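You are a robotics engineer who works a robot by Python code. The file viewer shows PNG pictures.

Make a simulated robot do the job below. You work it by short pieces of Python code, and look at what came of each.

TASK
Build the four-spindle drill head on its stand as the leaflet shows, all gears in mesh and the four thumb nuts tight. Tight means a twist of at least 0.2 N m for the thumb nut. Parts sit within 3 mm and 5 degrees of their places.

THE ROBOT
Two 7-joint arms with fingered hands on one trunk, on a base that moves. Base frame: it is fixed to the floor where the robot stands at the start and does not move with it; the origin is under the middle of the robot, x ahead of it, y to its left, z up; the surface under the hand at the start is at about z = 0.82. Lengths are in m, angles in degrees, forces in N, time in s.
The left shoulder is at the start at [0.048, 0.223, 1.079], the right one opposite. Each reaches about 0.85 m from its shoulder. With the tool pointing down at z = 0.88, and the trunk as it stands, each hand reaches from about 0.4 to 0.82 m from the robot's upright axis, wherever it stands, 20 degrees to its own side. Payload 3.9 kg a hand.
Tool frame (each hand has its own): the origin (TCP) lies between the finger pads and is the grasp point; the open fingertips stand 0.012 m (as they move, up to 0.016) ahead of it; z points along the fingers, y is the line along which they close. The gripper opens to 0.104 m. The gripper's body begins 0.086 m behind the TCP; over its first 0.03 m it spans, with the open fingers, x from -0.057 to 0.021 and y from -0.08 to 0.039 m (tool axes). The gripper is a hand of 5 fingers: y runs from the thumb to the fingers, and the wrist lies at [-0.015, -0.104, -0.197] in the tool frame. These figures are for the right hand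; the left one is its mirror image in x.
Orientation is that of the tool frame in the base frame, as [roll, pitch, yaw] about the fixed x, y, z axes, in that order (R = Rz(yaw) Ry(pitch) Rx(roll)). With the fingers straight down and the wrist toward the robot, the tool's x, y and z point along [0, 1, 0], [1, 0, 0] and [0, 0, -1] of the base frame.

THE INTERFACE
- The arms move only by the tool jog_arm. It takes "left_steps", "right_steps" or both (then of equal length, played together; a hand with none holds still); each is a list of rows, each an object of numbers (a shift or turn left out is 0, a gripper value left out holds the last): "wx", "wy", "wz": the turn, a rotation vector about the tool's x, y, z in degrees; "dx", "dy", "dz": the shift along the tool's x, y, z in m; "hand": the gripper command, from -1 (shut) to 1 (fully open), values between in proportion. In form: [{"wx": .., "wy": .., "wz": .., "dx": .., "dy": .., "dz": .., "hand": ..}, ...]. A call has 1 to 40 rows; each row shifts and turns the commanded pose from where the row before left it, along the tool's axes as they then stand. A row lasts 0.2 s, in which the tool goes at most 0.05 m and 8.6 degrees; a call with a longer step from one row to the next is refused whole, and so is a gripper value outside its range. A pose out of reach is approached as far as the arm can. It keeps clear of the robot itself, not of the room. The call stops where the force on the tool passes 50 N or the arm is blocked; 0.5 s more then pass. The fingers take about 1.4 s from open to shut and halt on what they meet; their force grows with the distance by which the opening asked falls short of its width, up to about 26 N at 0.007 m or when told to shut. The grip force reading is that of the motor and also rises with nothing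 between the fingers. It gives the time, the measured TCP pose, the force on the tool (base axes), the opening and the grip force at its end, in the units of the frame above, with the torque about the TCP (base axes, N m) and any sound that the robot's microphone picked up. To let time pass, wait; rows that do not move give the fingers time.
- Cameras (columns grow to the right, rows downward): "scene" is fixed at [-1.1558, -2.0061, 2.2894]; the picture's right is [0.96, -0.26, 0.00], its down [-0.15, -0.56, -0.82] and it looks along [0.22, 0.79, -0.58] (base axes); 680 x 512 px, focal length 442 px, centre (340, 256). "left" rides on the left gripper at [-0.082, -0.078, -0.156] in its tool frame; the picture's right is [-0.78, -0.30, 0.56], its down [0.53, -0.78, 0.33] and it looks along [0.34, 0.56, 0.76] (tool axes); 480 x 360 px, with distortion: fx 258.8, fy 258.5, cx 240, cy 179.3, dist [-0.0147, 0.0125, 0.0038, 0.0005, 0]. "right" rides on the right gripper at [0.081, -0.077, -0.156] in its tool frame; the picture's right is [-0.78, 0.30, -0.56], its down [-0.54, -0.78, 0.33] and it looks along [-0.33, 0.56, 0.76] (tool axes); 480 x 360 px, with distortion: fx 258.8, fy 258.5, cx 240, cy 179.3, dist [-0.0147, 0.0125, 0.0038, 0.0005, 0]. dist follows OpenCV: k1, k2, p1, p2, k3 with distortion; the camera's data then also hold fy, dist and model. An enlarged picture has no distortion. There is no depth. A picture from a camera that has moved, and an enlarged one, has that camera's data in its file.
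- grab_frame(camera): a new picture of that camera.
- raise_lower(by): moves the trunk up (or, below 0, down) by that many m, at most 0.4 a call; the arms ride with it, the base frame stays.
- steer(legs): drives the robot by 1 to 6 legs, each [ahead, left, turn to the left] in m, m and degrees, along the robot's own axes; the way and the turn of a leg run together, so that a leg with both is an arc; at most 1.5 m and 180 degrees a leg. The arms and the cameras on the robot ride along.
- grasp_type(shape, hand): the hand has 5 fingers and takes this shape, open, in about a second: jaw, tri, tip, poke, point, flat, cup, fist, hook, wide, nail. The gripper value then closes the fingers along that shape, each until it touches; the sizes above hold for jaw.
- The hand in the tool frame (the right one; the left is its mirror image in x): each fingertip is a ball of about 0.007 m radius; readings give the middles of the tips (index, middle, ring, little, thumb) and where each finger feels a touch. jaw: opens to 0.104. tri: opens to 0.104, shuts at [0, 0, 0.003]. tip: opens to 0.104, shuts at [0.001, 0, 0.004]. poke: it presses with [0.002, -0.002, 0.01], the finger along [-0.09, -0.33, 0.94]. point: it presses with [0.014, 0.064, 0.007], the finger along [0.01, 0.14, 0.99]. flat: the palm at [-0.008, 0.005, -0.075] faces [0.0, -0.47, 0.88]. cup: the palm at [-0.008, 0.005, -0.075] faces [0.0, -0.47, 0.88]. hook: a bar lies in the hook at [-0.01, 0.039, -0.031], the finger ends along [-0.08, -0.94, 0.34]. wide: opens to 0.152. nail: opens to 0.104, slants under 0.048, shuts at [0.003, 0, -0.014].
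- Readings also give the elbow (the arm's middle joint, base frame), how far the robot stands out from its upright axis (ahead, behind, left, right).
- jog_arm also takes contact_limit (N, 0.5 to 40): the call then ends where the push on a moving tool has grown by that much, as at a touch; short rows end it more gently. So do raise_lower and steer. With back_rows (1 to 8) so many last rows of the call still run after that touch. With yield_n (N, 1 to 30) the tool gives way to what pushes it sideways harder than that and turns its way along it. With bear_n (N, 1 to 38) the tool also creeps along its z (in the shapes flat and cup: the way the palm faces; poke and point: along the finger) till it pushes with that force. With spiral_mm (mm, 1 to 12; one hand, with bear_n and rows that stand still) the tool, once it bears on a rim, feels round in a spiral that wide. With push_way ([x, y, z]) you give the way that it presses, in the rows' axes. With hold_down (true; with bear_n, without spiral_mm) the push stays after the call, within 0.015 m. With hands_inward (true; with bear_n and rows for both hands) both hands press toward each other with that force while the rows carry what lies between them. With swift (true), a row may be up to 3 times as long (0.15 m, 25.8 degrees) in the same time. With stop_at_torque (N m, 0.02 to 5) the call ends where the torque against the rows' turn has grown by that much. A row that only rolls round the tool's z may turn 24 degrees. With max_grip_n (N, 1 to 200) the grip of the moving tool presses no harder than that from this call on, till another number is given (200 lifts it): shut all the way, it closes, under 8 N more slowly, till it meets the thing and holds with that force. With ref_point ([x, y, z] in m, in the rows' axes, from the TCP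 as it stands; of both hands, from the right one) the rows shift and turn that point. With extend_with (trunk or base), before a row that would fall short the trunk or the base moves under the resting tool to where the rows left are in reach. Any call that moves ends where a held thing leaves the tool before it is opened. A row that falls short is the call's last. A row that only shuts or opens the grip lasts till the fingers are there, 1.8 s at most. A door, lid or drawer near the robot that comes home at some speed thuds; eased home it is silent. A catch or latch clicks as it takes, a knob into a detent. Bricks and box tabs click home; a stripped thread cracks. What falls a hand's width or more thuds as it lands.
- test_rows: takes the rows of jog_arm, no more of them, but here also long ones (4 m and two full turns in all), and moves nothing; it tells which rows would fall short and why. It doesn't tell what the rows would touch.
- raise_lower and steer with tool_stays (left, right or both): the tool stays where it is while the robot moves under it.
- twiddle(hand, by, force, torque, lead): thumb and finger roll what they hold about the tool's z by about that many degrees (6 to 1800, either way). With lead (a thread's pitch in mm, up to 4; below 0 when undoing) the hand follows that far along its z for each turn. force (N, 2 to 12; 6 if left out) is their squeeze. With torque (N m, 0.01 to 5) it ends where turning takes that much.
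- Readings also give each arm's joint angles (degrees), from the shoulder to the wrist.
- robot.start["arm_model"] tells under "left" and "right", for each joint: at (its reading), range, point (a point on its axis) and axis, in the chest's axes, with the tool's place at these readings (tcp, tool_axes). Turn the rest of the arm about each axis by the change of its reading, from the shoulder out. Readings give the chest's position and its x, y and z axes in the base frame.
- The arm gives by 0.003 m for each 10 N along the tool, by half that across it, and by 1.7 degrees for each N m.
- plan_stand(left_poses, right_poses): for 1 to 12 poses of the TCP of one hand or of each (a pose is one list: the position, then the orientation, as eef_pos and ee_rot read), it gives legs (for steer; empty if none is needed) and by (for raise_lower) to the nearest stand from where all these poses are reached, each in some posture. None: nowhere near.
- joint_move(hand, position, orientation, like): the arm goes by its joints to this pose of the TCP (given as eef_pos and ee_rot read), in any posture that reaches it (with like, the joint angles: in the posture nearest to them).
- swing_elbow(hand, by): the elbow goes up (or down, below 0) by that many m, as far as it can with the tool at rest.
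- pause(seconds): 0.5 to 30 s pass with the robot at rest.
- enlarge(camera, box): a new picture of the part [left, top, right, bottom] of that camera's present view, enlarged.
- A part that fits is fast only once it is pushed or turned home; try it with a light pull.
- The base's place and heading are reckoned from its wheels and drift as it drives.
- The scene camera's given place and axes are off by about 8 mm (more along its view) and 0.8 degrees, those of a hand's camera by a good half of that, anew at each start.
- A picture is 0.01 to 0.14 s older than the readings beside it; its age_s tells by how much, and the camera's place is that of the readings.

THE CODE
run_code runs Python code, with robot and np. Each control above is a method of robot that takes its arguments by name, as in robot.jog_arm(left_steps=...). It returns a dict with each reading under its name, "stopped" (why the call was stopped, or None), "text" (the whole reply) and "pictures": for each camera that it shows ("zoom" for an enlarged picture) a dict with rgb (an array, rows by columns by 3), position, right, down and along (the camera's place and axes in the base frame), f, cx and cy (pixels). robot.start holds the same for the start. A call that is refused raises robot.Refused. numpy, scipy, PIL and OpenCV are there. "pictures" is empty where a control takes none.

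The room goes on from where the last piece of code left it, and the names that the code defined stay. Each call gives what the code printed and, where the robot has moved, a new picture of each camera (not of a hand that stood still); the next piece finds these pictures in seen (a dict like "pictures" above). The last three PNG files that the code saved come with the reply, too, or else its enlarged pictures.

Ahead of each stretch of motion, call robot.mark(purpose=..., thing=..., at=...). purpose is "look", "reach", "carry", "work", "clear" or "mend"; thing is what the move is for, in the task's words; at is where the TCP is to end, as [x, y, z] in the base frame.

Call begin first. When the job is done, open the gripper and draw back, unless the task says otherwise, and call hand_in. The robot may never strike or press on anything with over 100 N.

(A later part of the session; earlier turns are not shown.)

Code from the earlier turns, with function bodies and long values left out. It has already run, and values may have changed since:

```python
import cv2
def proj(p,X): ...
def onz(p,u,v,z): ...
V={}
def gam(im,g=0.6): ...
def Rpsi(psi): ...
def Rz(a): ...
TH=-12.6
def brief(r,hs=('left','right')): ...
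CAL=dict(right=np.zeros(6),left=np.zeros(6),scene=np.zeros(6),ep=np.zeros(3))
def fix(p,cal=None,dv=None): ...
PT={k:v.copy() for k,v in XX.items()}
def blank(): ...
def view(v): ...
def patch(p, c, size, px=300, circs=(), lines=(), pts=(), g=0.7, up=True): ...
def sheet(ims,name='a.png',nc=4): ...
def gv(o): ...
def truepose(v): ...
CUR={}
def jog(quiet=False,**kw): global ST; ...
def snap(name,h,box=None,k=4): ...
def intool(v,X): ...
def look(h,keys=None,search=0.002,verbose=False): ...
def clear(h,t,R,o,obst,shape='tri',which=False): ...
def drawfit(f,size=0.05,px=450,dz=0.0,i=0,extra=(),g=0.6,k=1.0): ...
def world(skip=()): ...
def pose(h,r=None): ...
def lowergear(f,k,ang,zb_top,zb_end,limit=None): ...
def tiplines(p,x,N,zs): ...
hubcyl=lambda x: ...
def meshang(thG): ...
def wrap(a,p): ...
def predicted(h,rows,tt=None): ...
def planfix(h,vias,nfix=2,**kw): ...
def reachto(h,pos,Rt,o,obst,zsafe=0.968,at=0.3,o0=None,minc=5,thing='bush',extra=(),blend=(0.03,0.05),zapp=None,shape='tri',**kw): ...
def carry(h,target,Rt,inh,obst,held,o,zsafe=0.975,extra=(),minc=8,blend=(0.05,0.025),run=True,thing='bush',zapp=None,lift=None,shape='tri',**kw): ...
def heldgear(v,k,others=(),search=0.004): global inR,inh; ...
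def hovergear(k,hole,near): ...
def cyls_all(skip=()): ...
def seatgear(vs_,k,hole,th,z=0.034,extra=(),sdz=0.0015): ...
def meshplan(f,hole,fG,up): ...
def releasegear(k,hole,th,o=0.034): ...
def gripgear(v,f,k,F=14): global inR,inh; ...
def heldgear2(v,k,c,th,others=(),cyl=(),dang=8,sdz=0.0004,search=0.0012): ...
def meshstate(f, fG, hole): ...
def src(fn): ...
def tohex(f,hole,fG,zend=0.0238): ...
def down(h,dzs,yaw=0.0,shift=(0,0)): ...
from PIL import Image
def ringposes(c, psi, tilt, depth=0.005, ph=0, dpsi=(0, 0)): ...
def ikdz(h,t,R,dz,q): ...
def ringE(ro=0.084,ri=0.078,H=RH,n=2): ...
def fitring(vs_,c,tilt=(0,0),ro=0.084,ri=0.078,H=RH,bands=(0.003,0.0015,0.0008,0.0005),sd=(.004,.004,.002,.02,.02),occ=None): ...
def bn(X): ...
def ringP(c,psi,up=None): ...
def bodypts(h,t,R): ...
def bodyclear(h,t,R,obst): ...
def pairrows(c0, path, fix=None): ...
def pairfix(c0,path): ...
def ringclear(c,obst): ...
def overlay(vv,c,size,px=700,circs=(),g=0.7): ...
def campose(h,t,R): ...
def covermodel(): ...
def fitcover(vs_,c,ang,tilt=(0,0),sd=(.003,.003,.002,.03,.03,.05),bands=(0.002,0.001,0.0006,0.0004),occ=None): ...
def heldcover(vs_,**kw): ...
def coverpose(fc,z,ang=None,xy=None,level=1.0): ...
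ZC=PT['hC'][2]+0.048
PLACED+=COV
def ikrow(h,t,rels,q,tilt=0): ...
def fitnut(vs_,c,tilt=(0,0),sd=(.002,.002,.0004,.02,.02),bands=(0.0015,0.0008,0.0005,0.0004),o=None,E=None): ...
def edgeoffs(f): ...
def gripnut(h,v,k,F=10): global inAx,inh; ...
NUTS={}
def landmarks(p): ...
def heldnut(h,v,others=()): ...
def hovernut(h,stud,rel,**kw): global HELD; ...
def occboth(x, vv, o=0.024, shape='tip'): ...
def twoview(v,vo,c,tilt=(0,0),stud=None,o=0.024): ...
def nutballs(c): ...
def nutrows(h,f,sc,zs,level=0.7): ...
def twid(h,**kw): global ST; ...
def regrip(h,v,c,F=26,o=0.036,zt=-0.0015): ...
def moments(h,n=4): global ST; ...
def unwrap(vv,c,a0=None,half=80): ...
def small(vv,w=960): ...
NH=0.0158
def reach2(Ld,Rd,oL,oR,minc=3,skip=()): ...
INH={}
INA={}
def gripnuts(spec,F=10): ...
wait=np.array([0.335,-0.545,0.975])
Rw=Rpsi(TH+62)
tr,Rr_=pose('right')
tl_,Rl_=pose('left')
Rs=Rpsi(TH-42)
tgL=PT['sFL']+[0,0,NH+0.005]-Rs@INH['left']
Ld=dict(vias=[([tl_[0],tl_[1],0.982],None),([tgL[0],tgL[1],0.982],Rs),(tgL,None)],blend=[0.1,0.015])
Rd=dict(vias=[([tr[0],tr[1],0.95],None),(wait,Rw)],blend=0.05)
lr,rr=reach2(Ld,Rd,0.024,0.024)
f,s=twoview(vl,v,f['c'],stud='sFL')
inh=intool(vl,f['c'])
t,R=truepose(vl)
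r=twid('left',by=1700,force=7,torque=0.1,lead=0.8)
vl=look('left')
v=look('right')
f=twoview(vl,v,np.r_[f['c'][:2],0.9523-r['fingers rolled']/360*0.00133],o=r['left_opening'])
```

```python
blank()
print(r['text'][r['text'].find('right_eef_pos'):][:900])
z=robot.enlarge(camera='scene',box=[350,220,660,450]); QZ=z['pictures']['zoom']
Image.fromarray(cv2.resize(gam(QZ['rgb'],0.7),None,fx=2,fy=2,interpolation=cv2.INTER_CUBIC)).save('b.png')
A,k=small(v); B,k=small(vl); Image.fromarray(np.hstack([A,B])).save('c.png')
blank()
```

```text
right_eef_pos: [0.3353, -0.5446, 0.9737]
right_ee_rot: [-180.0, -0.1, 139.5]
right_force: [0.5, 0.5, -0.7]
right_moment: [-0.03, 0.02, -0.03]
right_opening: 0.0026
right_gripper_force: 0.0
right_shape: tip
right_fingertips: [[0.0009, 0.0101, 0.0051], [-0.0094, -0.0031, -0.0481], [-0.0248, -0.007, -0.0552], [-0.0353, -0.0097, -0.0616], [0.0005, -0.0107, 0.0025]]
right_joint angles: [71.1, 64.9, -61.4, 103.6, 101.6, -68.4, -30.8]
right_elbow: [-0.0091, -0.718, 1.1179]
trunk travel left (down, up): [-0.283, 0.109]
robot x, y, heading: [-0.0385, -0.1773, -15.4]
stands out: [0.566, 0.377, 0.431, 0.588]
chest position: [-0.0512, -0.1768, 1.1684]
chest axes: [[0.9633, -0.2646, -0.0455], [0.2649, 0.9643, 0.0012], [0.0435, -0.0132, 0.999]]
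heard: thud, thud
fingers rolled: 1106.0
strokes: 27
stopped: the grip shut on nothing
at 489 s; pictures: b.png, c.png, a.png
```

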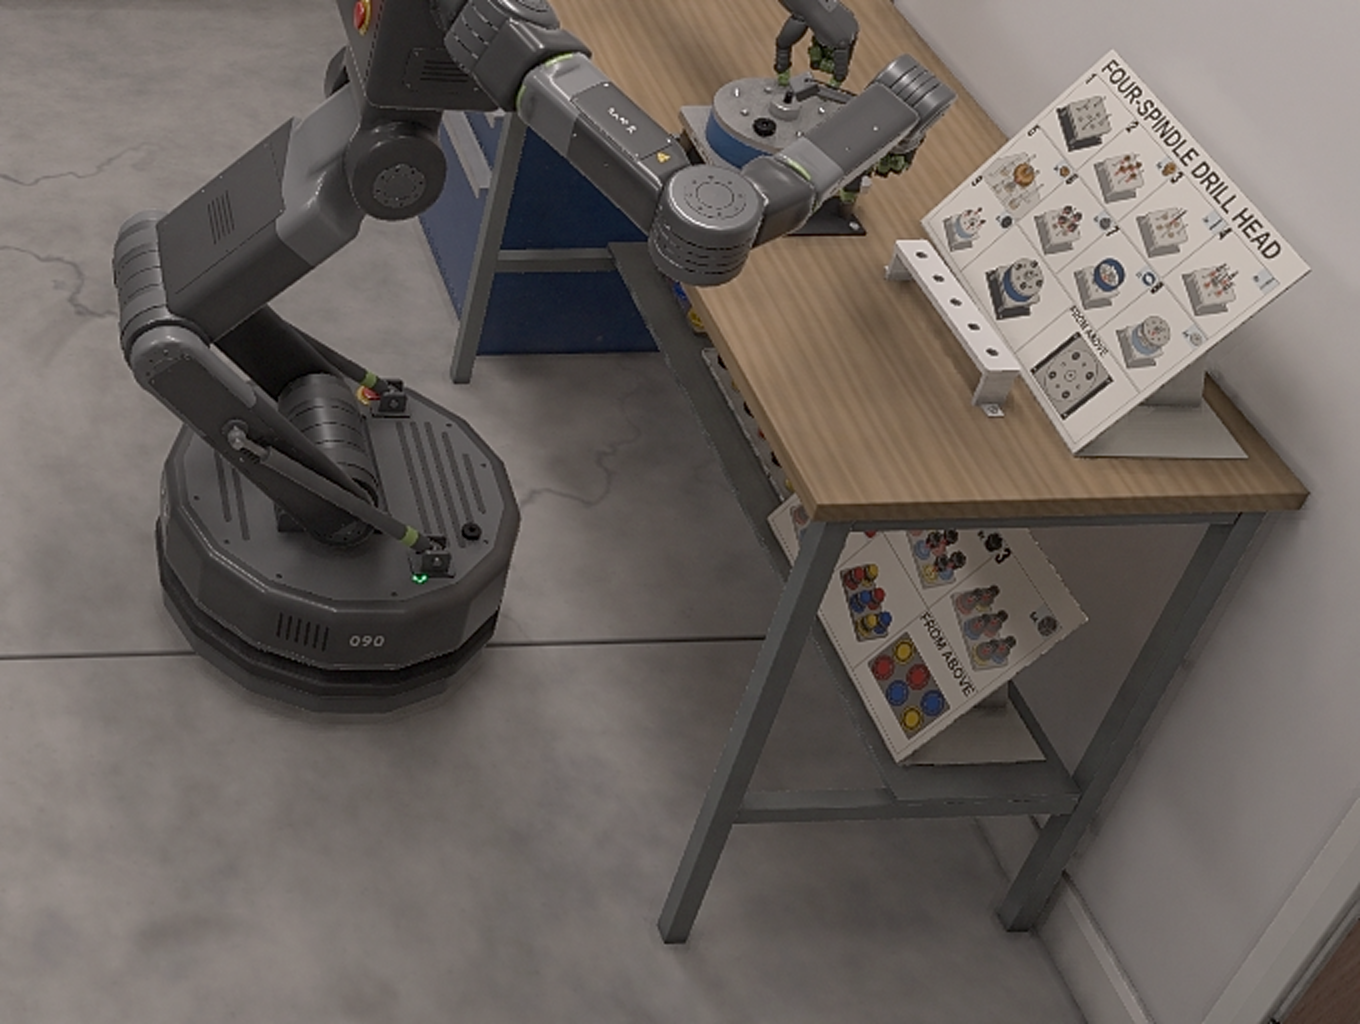

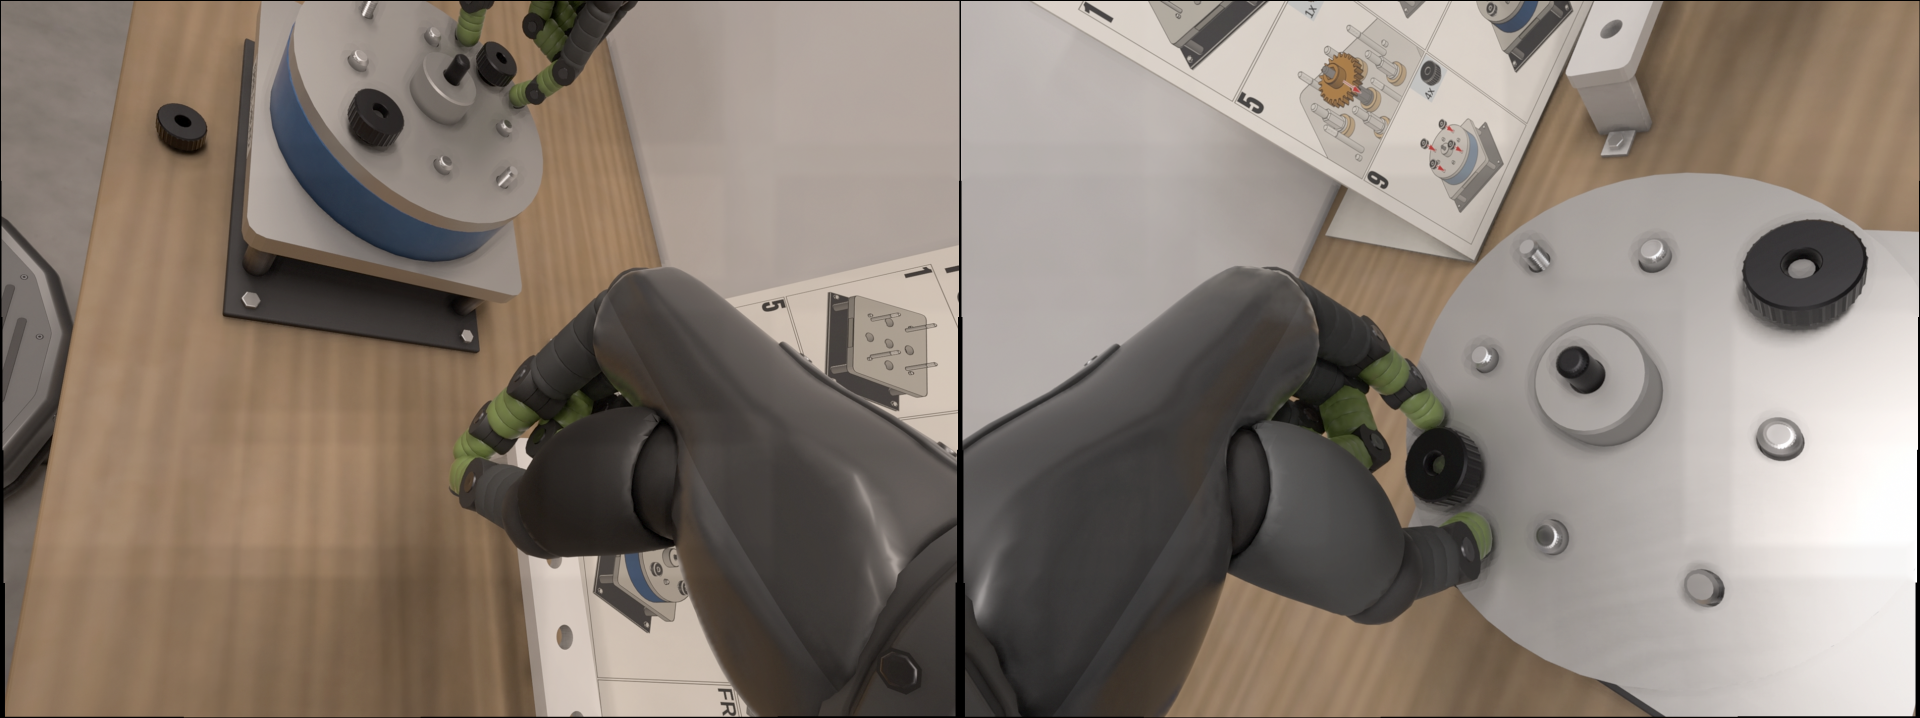

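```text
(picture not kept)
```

```python
blank()
u0=proj(robot.start['pictures']['scene'],onz(QZ,471/2,532/2,0.25))[0]; print(u0)
z=robot.enlarge(camera='scene',box=[int(u0[0]-45),int(u0[1]-36),int(u0[0]+45),int(u0[1]+32)]); QN=z['pictures']['zoom']
Image.fromarray(cv2.resize(gam(QN['rgb'],0.6),None,fx=2,fy=2,interpolation=cv2.INTER_CUBIC)).save('b.png')
for z_ in(0.2,0.25,0.3,0.35): 
    X=onz(QZ,471/2,532/2,z_); print(z_,X,'robot frame',Rz(15.4)@(X-[-0.0385,-0.1773,0]))
print(V['S59'].keys(), CAL.keys())
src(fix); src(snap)
blank()
```

```text
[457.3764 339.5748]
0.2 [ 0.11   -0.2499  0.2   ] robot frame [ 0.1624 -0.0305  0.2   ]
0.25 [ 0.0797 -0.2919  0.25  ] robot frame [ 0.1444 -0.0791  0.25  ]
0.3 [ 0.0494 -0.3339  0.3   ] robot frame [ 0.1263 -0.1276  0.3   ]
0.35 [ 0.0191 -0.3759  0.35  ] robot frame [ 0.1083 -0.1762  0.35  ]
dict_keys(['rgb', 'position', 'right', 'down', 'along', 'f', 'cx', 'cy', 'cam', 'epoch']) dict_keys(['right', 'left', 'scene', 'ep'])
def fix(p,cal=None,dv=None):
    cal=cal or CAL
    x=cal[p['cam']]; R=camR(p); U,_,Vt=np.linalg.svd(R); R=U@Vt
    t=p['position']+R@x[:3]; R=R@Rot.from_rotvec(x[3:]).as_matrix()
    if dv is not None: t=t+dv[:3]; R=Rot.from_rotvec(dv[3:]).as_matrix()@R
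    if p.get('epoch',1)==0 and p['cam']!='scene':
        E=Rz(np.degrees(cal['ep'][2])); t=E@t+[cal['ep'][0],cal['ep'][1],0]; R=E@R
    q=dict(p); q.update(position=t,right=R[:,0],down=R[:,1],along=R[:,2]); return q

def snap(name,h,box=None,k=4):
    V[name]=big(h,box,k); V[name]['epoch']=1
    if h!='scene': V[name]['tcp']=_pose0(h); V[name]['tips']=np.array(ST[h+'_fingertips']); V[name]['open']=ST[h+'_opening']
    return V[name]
at 489 s; pictures: b.png, a.png
```

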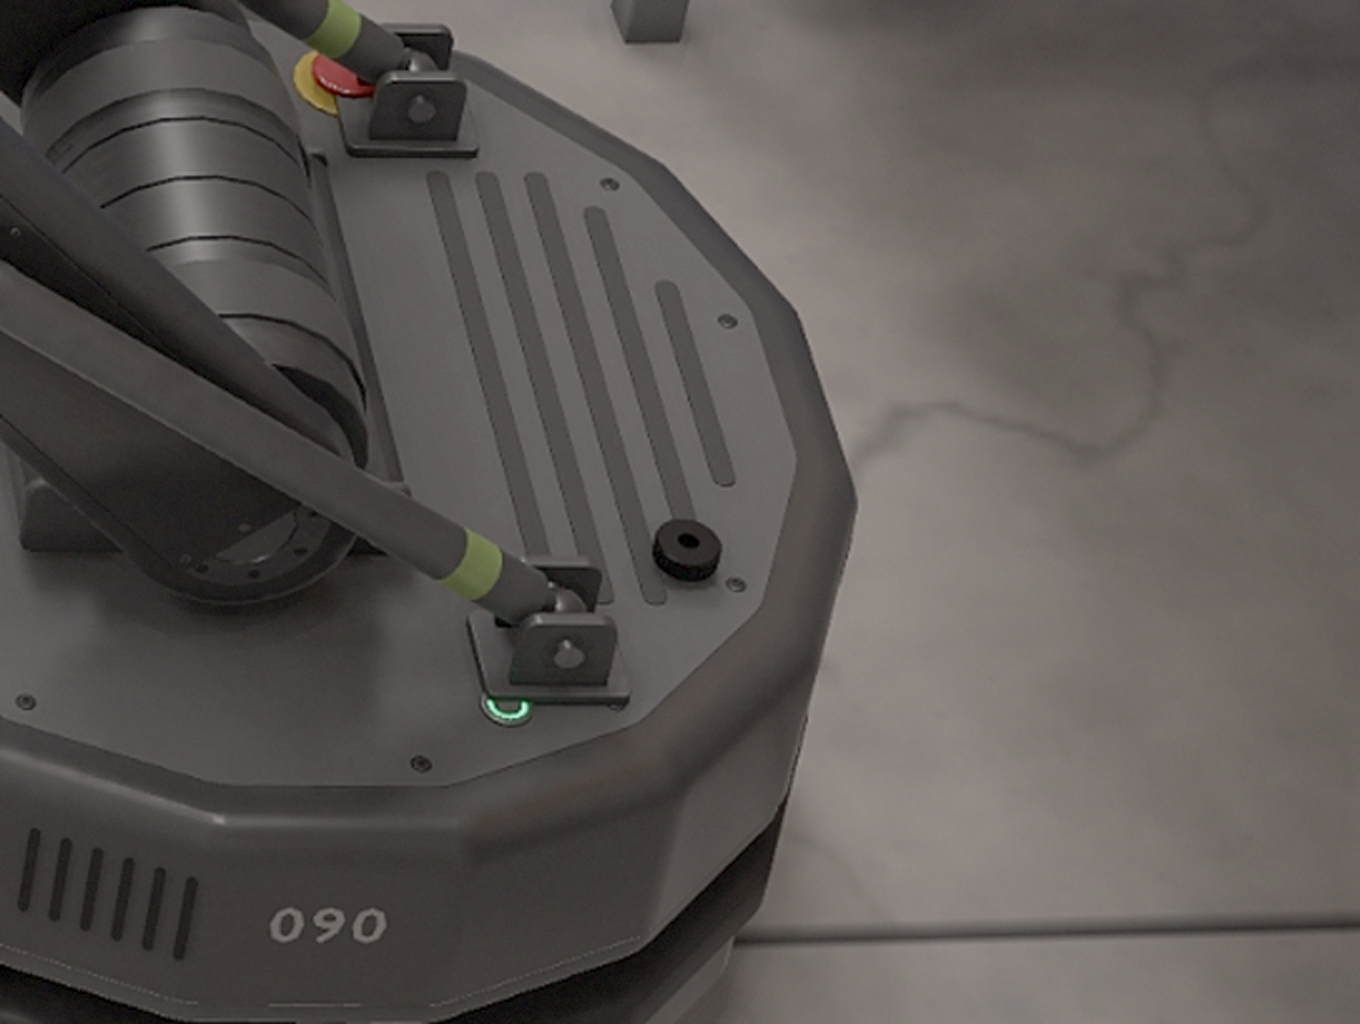

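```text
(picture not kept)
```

```python
blank()
def tighten(h,vv,c,lim=0.26,n=22,zt=-0.0018):
    e=intool(vv,c)-[0.0003*(1 if h=='right' else -1),-0.0003,zt]; print('move',e)
    robot.mark(purpose='work',thing='thumb nut',at=list(map(float,c+[0,0,zt])))
    r=jog(**{h+'_steps':[dict(dx=float(e[0]),dy=float(e[1]),dz=float(e[2])),dict(hand=-1)]},max_grip_n=200); print(np.array(r[h+'_fingertips'])[[0,4]].ravel())
    assert r[h+'_gripper_force']>20 and r[h+'_opening']>0.012
    y0=r[h+'_ee_rot'][2]
    r=jog(**{h+'_steps':[dict(wz=2.0)]*n},stop_at_torque=lim); print('turned',y0-r[h+'_ee_rot'][2],np.array(r[h+'_fingertips'])[[0,4]].ravel())
    M=[r[h+'_moment'][2]]
    if M[0]>0.25:
        robot.mark(purpose='clear',thing='thumb nut',at=list(map(float,c+[0,0,zt]))); r2=jog(**{h+'_steps':[dict(hand=gv(0.04))]})
    return M[0]
vk=vl; m=tighten('left',vl,f['c'])
vl=look('left'); print(m,intool(vl,f['c']))
A,a0=unwrap(vk,f['c']); Image.fromarray(np.vstack([A,unwrap(vl,f['c'],a0)[0]])).save('b.png')
```

```text
move [ 0.0001  0.0009 -0.0014]
t=491.6 stopped=None
 l pos=[0.4618, -0.2977, 0.946] rot=[179.4, -0.6, 35.4] F=[1.4, -0.3, -0.6] M=[-0.01, -0.05, 0.04] open=0.0175 grip=26.0 q=[106, 28, -112, 101, 71, -43, 46]
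  left_touch: [[-0.0014, 0.0128, 0.0044], None, None, None, [0.0, -0.0128, 0.0031]]
  left joints allow a turn about the tool's z of: [140.0, -170.0]
[-0.0002  0.0164  0.0036 -0.0011 -0.0182  0.0031]
t=499.3 stopped=None
 l pos=[0.4681, -0.298, 0.9464] rot=[179.7, -1.5, -8.0] F=[16.8, -3.4, 0.2] M=[-0.01, -0.05, 0.17] open=0.0159 grip=25.9 q=[96, 28, -98, 84, 113, -51, -36]
  left_touch: [[-0.0021, 0.0129, 0.0037], None, None, None, [0.0003, -0.009, 0.0024]]
  left joints allow a turn about the tool's z of: [90.0, -210.0]
turned 43.4 [-0.0002  0.0164  0.0036  0.003  -0.0142  0.0023]
L168 0 points rms 0.00 edges 266/300 dv [ 0.9  0.5 -0.7  0.  -0.1  0.2]
0.17 [-0.008   0.0009 -0.0019]
at 499 s; pictures: scene, left, a.png, b.png
```

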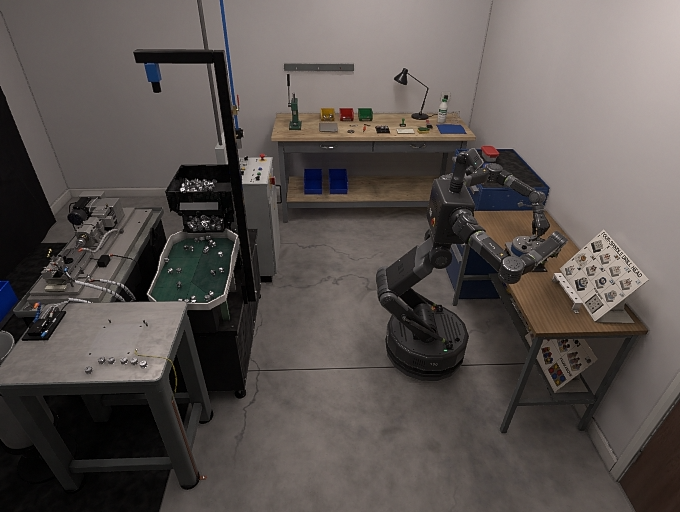

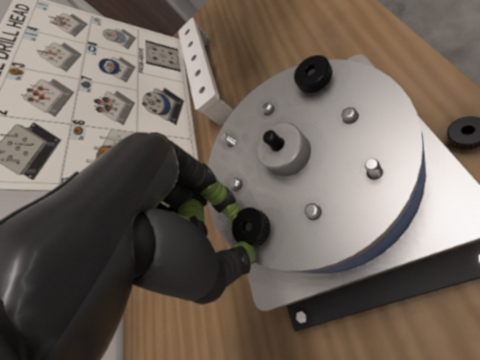

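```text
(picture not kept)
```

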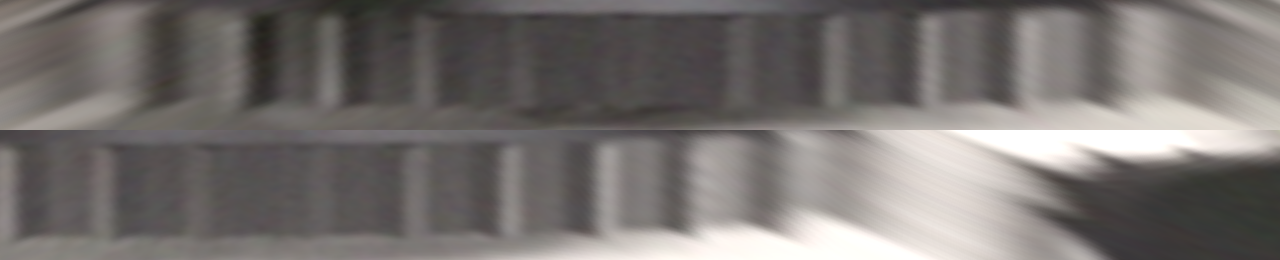

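```python
blank()
robot.mark(purpose='mend',thing='thumb nut',at=list(map(float,f['c']+[0,0,0.008])))
r=jog(left_steps=[dict(hand=gv(0.04))])
vl=look('left'); print(intool(vl,f['c']))
fn=fitnut([vl],f['c'],sd=(.001,.001,.0003,.01,.01)); print(fn['c']-f['c'],fn['good'])
Image.fromarray(np.vstack([unwrap(vk,f['c'],a0-20)[0],unwrap('L168',f['c'],a0-20)[0],unwrap(vl,fn['c'],a0-20)[0]])).save('b.png')
# how far would the tool drift in a wrist turn from here?
near=predicted('left',[dict(dz=-0.0005)]).mean(0)
for a in(-40,-30,-20,-10,10,20,30):
    rows=[dict(wz=2.0*np.sign(a))]*int(abs(a)/2); print(a,np.round(1000*(predicted('left',rows).mean(0)-near),1))
```

```text
t=501.6 stopped=None
 l pos=[0.4668, -0.297, 0.9467] rot=[179.8, -1.5, -8.0] F=[-0.4, 0.5, -0.2] M=[0.0, -0.02, 0.02] open=0.0409 grip=0.0 q=[96, 28, -98, 83, 113, -51, -36]
  left_mean force: [4.58, -4.94, 0.39]
  right_mean force: [0.24, -0.02, -0.02]
  left joints allow a turn about the tool's z of: [90.0, -220.0]
L169 0 points rms 0.00 edges 259/311 dv [ 0.3  0.8  1.1 -0.3 -0.3 -0.3]
[-0.007   0.0013 -0.001 ]
[ 0.0002  0.     -0.0001] (135, 160)
-40 [-0.1 -0.1 -0.1]
-30 [-0.3  0.2 -0.2]
-20 [-0.5 -0.3 -0.2]
-10 [-0.2  0.1 -0.1]
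10 [-0.3 -0.  -0.1]
20 [-0.4  0.1 -0.1]
30 [-0.2  0.4 -0.1]
at 502 s; pictures: scene, left, a.png, b.png
```

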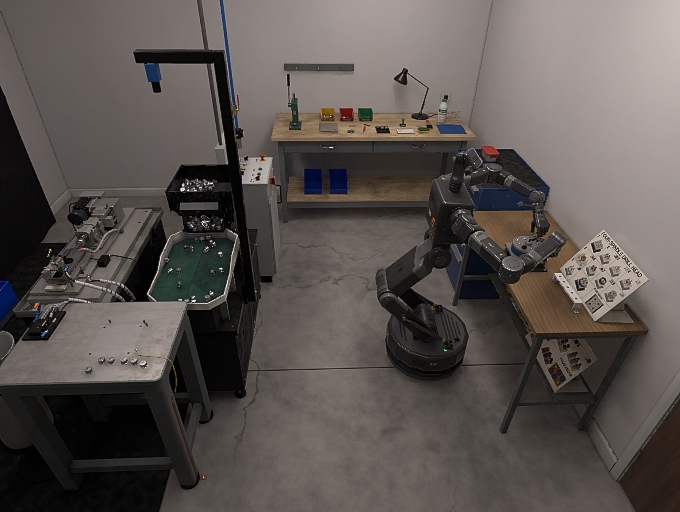

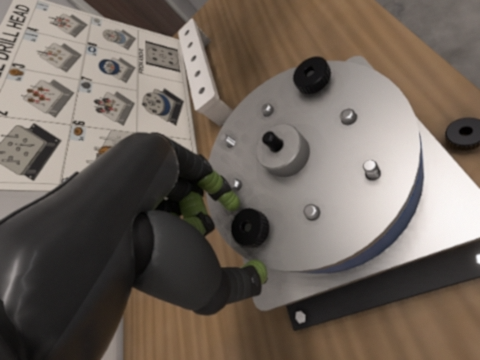

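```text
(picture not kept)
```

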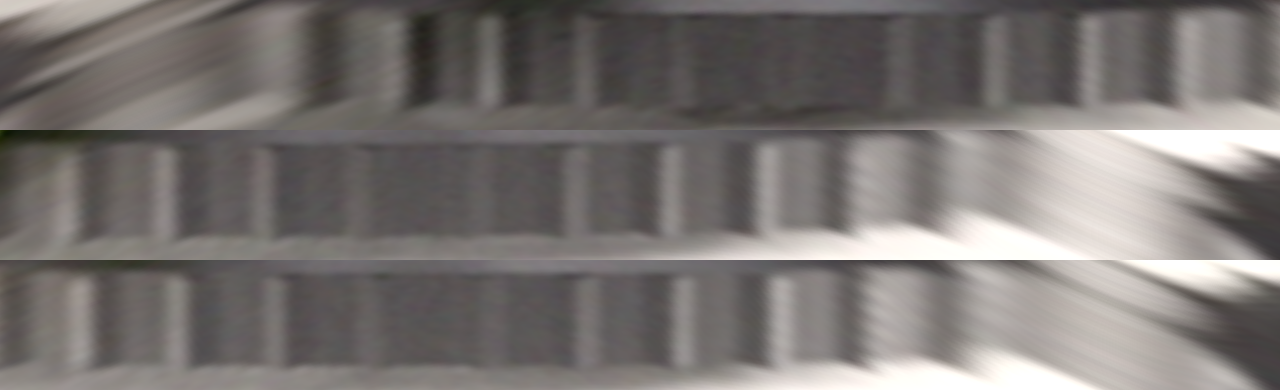

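```python
blank()
cn=fn['c'].copy(); cn[2]=ZC+0.0158
e=intool(vl,cn)-[0,0.0005,0.0095]; print(e)
r=jog(left_steps=[dict(dx=float(e[0]/2),dy=float(e[1]/2),dz=float(e[2]/2))]*2)
t,R=pose('left'); print('open clear',clear('left',t,R,0.104,world(),'tri',which=True))
assert clear('left',t,R,0.104,world(),'tri')>0.002
r=robot.grasp_type(shape='tri',hand='left'); ST=r; CUR.pop('left',None); brief(r,['left'])
vl=look('left'); print(intool(vl,cn))
sheet([patch(view(vl),cn,0.14,700,g=0.6)['rgb']],'a.png',1)
```

```text
[-0.0068  0.0007 -0.0106]
t=502.5 stopped=None
 l pos=[0.4525, -0.2989, 0.9563] rot=[179.9, -1.1, -8.5] F=[-0.5, -0.4, -0.7] M=[0.04, 0.02, 0.02] open=0.0409 grip=0.1 q=[97, 29, -98, 86, 113, -52, -34]
  left joints allow a turn about the tool's z of: [120.0, -210.0]
open clear (np.float64(0.0122), 'boss', array([-0.009,  0.058,  0.004]))
t=503.4 stopped=None
 l pos=[0.4522, -0.2987, 0.9563] rot=[179.9, -1.0, -8.6] F=[0.1, 0.0, -1.2] M=[0.02, 0.03, 0.01] open=0.0949 grip=0.0 q=[97, 29, -98, 86, 113, -52, -34]
L170 1 points rms 0.13 edges 212/249 dv [ 1.   0.1  0.2  0.  -1.2  0.3]
[ 0.0072 -0.0007  0.0093]
at 513 s; pictures: scene, left, a.png
```

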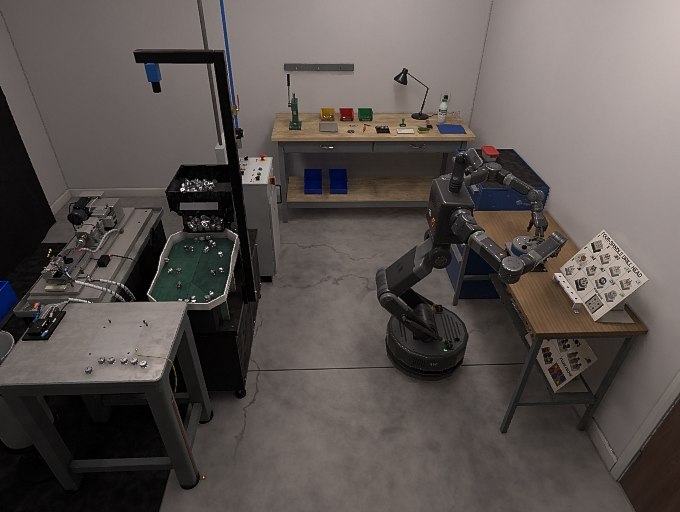

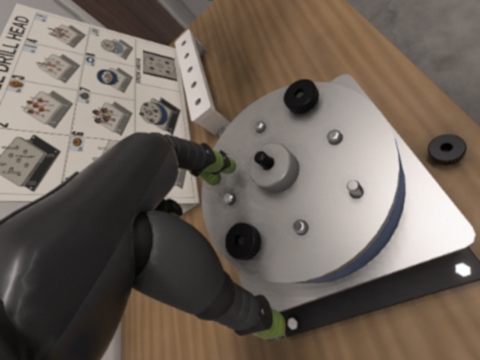

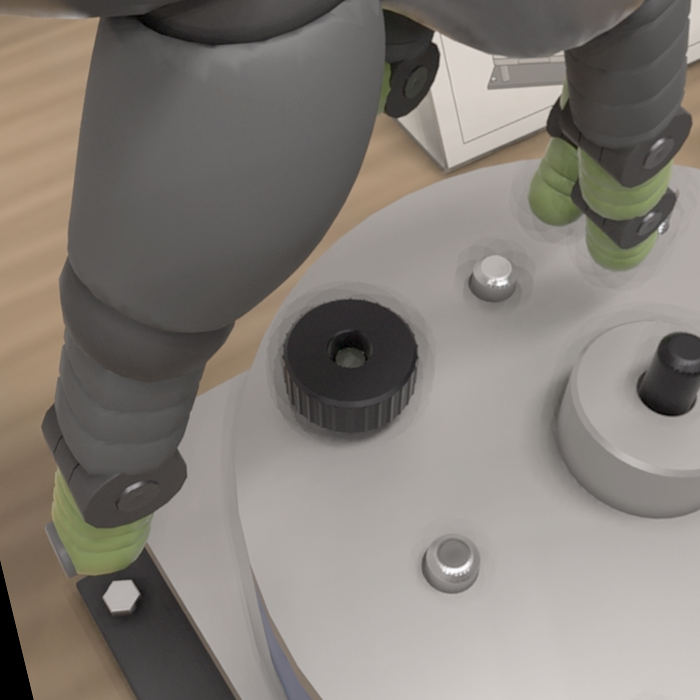

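```python
blank()
TOFF=np.array([0,0.0005,-0.0012])
e=intool(vl,cn)-TOFF
rows=[dict(dx=float(e[0]/3),dy=float(e[1]/3),hand=gv(0.037))]+[dict(dx=float(e[0]/3),dy=float(e[1]/3))]*2+[dict(dz=float(e[2]*k)) for k in(0.2,0.4,0.4)]
robot.mark(purpose='reach',thing='thumb nut',at=list(map(float,cn)))
r=jog(left_steps=rows); vl=look('left'); fn=fitnut([vl],cn,sd=(.001,.001,.0003,.01,.01)); e=intool(vl,fn['c'])-TOFF; print(e,fn['good']); vk=vl
assert np.abs(e).max()<0.003
r=jog(left_steps=([dict(dx=float(e[0]),dy=float(e[1]),dz=float(e[2]))] if np.abs(e).max()>0.0006 else [])+[dict(hand=-1)],max_grip_n=200); print(np.array(r['left_fingertips'])[[0,1,4]])
vl=look('left'); print(intool(vl,fn['c']))
sheet([patch(view(vl),cn,0.08,700,g=0.6)['rgb']],'a.png',1)
```

```text
t=515.4 stopped=None
 l pos=[0.4605, -0.2973, 0.9456] rot=[179.9, -1.0, -8.6] F=[-1.0, -0.2, 0.5] M=[0.03, -0.01, 0.0] open=0.0367 grip=0.1 q=[95, 28, -97, 84, 113, -52, -36]
  left joints allow a turn about the tool's z of: [90.0, -210.0]
L171 1 points rms 0.24 edges 255/302 dv [ 0.9 -0.4  0.2  0.1 -1.6 -0.9]
[-0.0003 -0.0001 -0.0001] (141, 161)
t=517.0 stopped=None
 l pos=[0.4602, -0.2963, 0.947] rot=[179.9, -1.0, -8.5] F=[0.4, 0.8, 0.0] M=[-0.01, -0.01, 0.01] open=0.0181 grip=26.0 q=[95, 28, -97, 84, 113, -52, -36]
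  left_mean force: [0.03, 0.07, -0.04]
  left_touch: [[-0.0051, 0.0127, 0.0042], [0.0071, 0.0122, 0.0043], None, None, [-0.0004, -0.0122, 0.0016]]
  right_mean force: [0.1, -0.12, -0.03]
  left joints allow a turn about the tool's z of: [90.0, -210.0]
[[-0.0079  0.0161  0.0037]
 [ 0.009   0.0163  0.0032]
 [-0.0009 -0.0178  0.0018]]
L172 1 points rms 0.26 edges 271/319 dv [ 0.5 -0.  -0.4  0.7 -1.4 -0.6]
[ 0.0001  0.001  -0.0012]
at 517 s; pictures: scene, left, a.png
```

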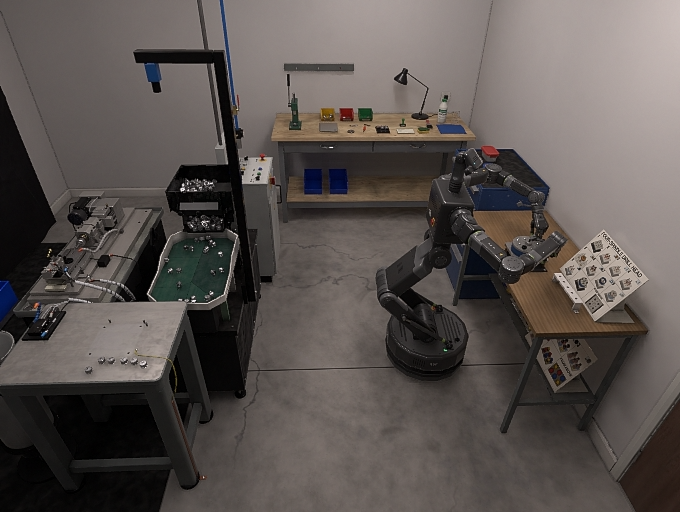

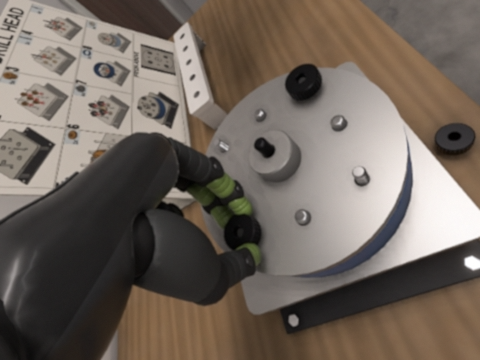

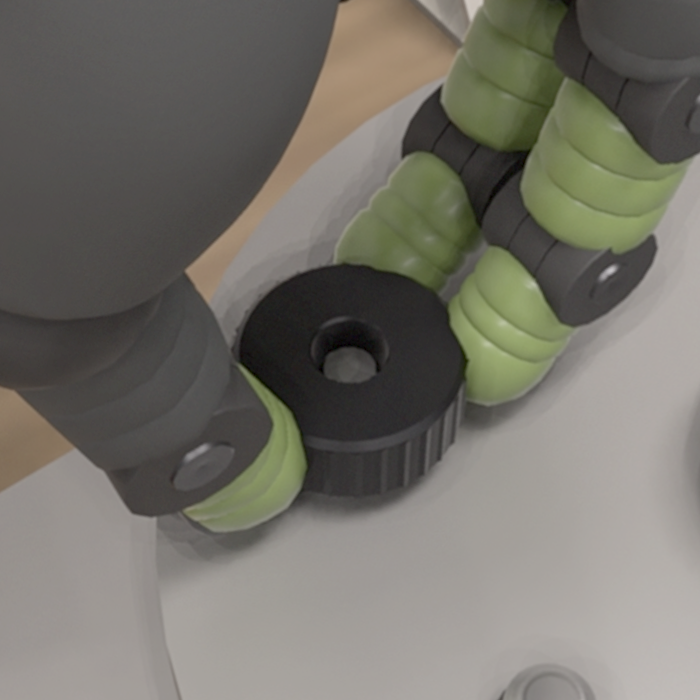

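```python
blank()
def nutmoment(h,r,c):
    # torque about the nut's axis from the reading at the TCP
    d=np.array(r[h+'_eef_pos'])-c; F=np.array(r[h+'_force']); return r[h+'_moment'][2]+d[0]*F[1]-d[1]*F[0]
robot.mark(purpose='work',thing='thumb nut',at=list(map(float,cn)))
r=jog(left_steps=[dict(wz=2.0)]*12,stop_at_torque=0.28); print(np.array(r['left_fingertips'])[[0,1,4]].ravel(),nutmoment('left',r,cn))
M=[nutmoment('left',r,cn)]
if M[0]>0.26:
    robot.mark(purpose='clear',thing='thumb nut',at=list(map(float,cn))); r=jog(left_steps=[dict(hand=gv(0.038))])
vl=look('left'); print(intool(vl,cn)); fn=fitnut([vl],cn,sd=(.001,.001,.0003,.01,.01))
A,a0=unwrap(vk,cn); Image.fromarray(np.vstack([A,unwrap(vl,fn['c'],a0)[0]])).save('b.png')
```

```text
t=521.9 stopped=stopped in row 12 (left hand): the torque grew by the amount asked; the commanded pose is now the measured one
 l pos=[0.4583, -0.2973, 0.9461] rot=[-179.8, -0.5, -31.8] F=[-1.0, 3.4, 1.4] M=[-0.02, 0.01, 0.25] open=0.0160 grip=26.2 q=[91, 22, -91, 71, 122, -69, -65]
  left_touch: [[-0.0071, 0.0102, 0.003], [0.0071, 0.0128, 0.0041], None, None, [0.0007, -0.0135, 0.0032]]
  left joints allow a turn about the tool's z of: [70.0, -230.0]
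  stopped in row 12 (left hand): the torque grew by the amount asked; the commanded pose is now the measured one
[-0.011   0.0132  0.0023  0.0082  0.0173  0.0043 -0.0009 -0.017   0.0027] 0.24167094375476977
L173 1 points rms 0.09 edges 171/196 dv [ 1.4  0.2  0.7  0.6 -0.3  0. ]
[ 0.0027  0.0003 -0.0017]
at 522 s; pictures: scene, left, a.png, b.png
```

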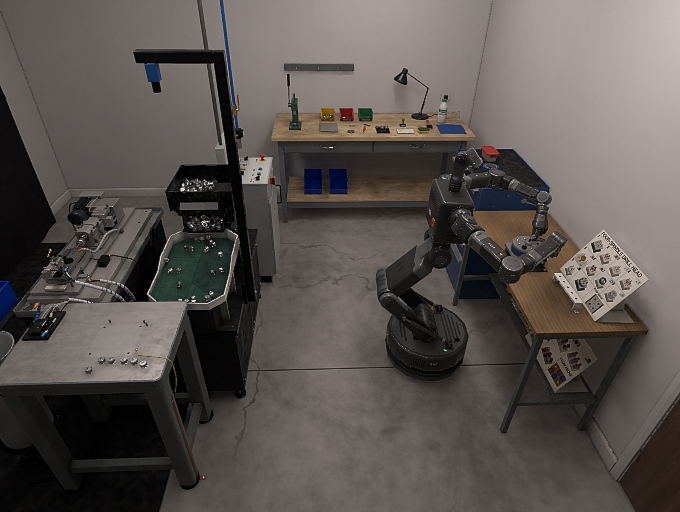

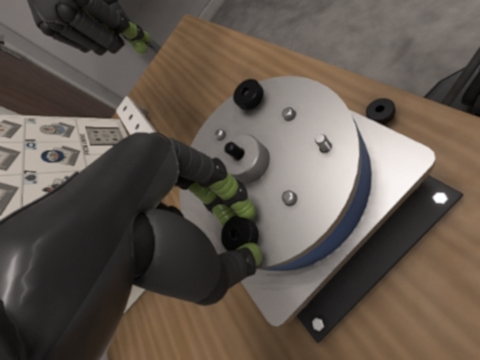

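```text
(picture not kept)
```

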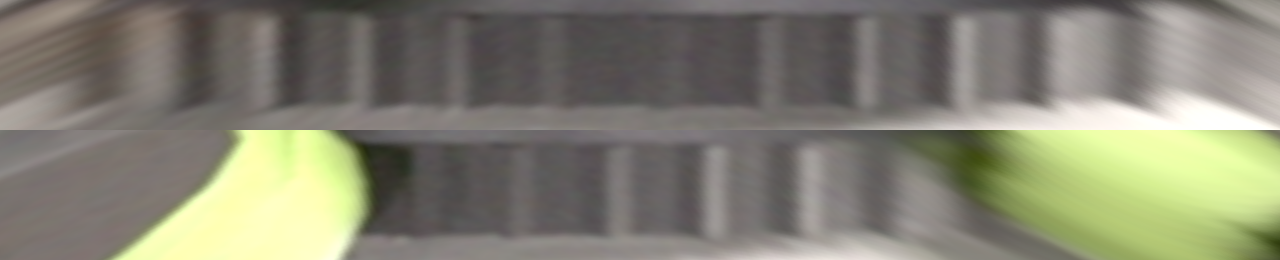

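```python
blank()
vk=vl; ck=fn['c']
r=jog(left_steps=[dict(wz=1.7)]*3); M=[nutmoment('left',r,cn)]; print(np.array(r['left_fingertips'])[[0,1,4]].ravel())
g=robot.pause(seconds=0.5); ST=g; M.append(nutmoment('left',g,cn)); print(np.round(M,3),g['left_force'],np.array(g['left_fingertips'])[[0,1,4]].ravel())
if np.mean(M)>0.24:
    robot.mark(purpose='clear',thing='thumb nut',at=list(map(float,cn))); r=jog(left_steps=[dict(hand=gv(0.038))])
vl=look('left'); print(intool(vl,cn)); fn=fitnut([vl],cn,sd=(.001,.001,.0003,.01,.01))
Image.fromarray(np.vstack([A,unwrap(vk,ck,a0)[0],unwrap(vl,fn['c'],a0)[0]])).save('b.png')
```

```text
t=523.0 stopped=None
 l pos=[0.4598, -0.2955, 0.9452] rot=[-179.9, -0.7, -36.7] F=[0.4, 1.2, 0.6] M=[-0.03, 0.03, 0.23] open=0.0158 grip=26.0 q=[90, 21, -90, 68, 122, -73, -70]
  left_touch: [[-0.0071, 0.0109, 0.0041], [0.0066, 0.0134, 0.0036], None, None, [0.0043, -0.0118, 0.0023]]
  left joints allow a turn about the tool's z of: [70.0, -240.0]
[-0.0091  0.0137  0.005   0.0082  0.0173  0.0043  0.0031 -0.0177  0.0021]
[0.228 0.249] [0.5, -0.1, 0.7] [-0.0086  0.0138  0.0038  0.0082  0.0173  0.0043  0.0031 -0.0177  0.0021]
L174 1 points rms 0.22 edges 181/209 dv [-0.2  0.4 -0.3  0.9 -1.5 -1. ]
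[ 0.0016  0.0009 -0.0017]
at 524 s; pictures: scene, left, a.png, b.png
```

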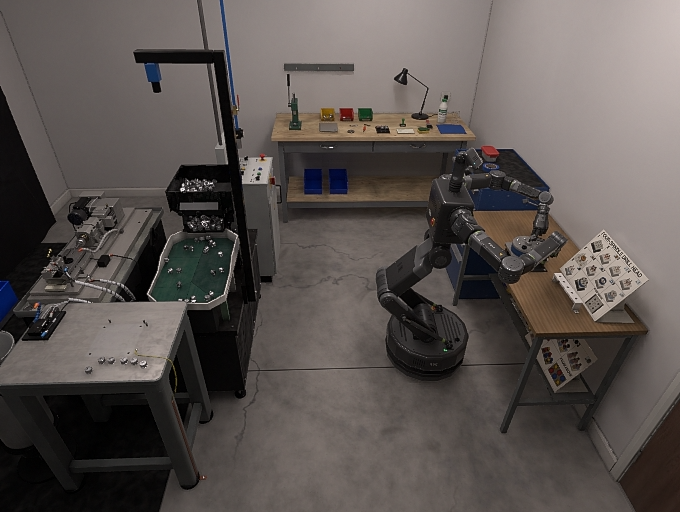

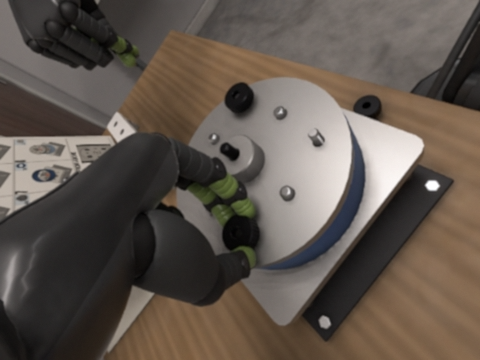

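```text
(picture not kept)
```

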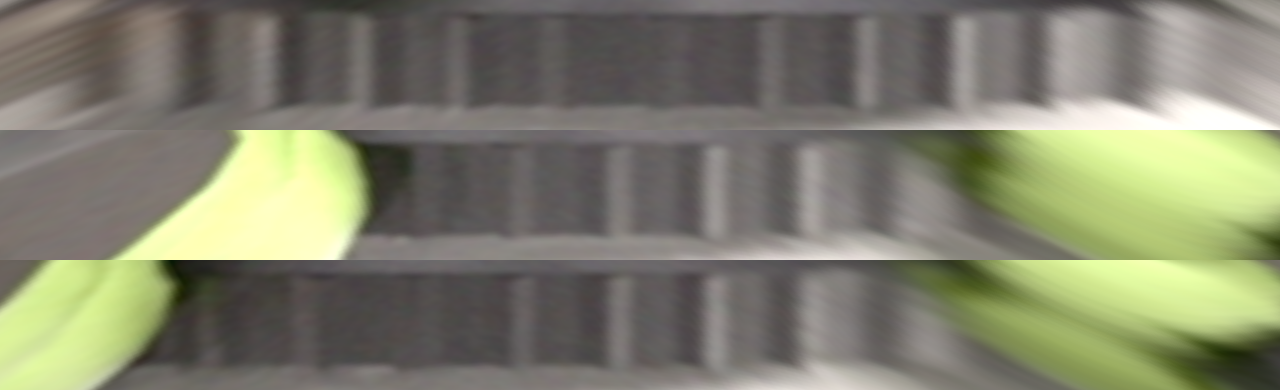

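```python
blank()
robot.mark(purpose='clear',thing='thumb nut',at=list(map(float,cn))); r=jog(left_steps=[dict(hand=gv(0.038))])
vl=look('left'); fn=fitnut([vl],cn,sd=(.001,.001,.0003,.01,.01)); print(intool(vl,cn))
NUTS['sFL']=cn.copy(); HELD=[]; PLACED.append(('nutFL',cn.copy(),0.0137))
Image.fromarray(np.vstack([unwrap(vk,ck,a0)[0],unwrap(vl,fn['c'],a0)[0]])).save('b.png')
B0=np.array([-0.0385,-0.1773,0]); X=B0+Rz(-15.4)@[0.15,0,0.27]
vS='S175'; snap(vS,'scene',[400,290,490,375],6)
QQ=[patch(view(x),X,0.42,620,g=0.6) for x in('R134','L160',vS)]
sheet([q['rgb'] for q in QQ],'a.png',3)
```

```text
t=524.9 stopped=None
 l pos=[0.4598, -0.2954, 0.945] rot=[-179.7, -0.6, -37.0] F=[-0.3, -0.2, 0.7] M=[0.04, 0.0, 0.03] open=0.0398 grip=0.1 q=[90, 20, -90, 68, 122, -74, -70]
  left_mean force: [-0.24, 0.11, 0.26]
  right_mean force: [-0.19, -0.09, -0.12]
  left joints allow a turn about the tool's z of: [70.0, -240.0]
L175 1 points rms 0.12 edges 173/219 dv [ 2.  -0.2  1.4 -0.1 -0.4 -0.4]
[ 0.0019  0.0009 -0.0018]
at 525 s; pictures: scene, left, b.png, a.png
```

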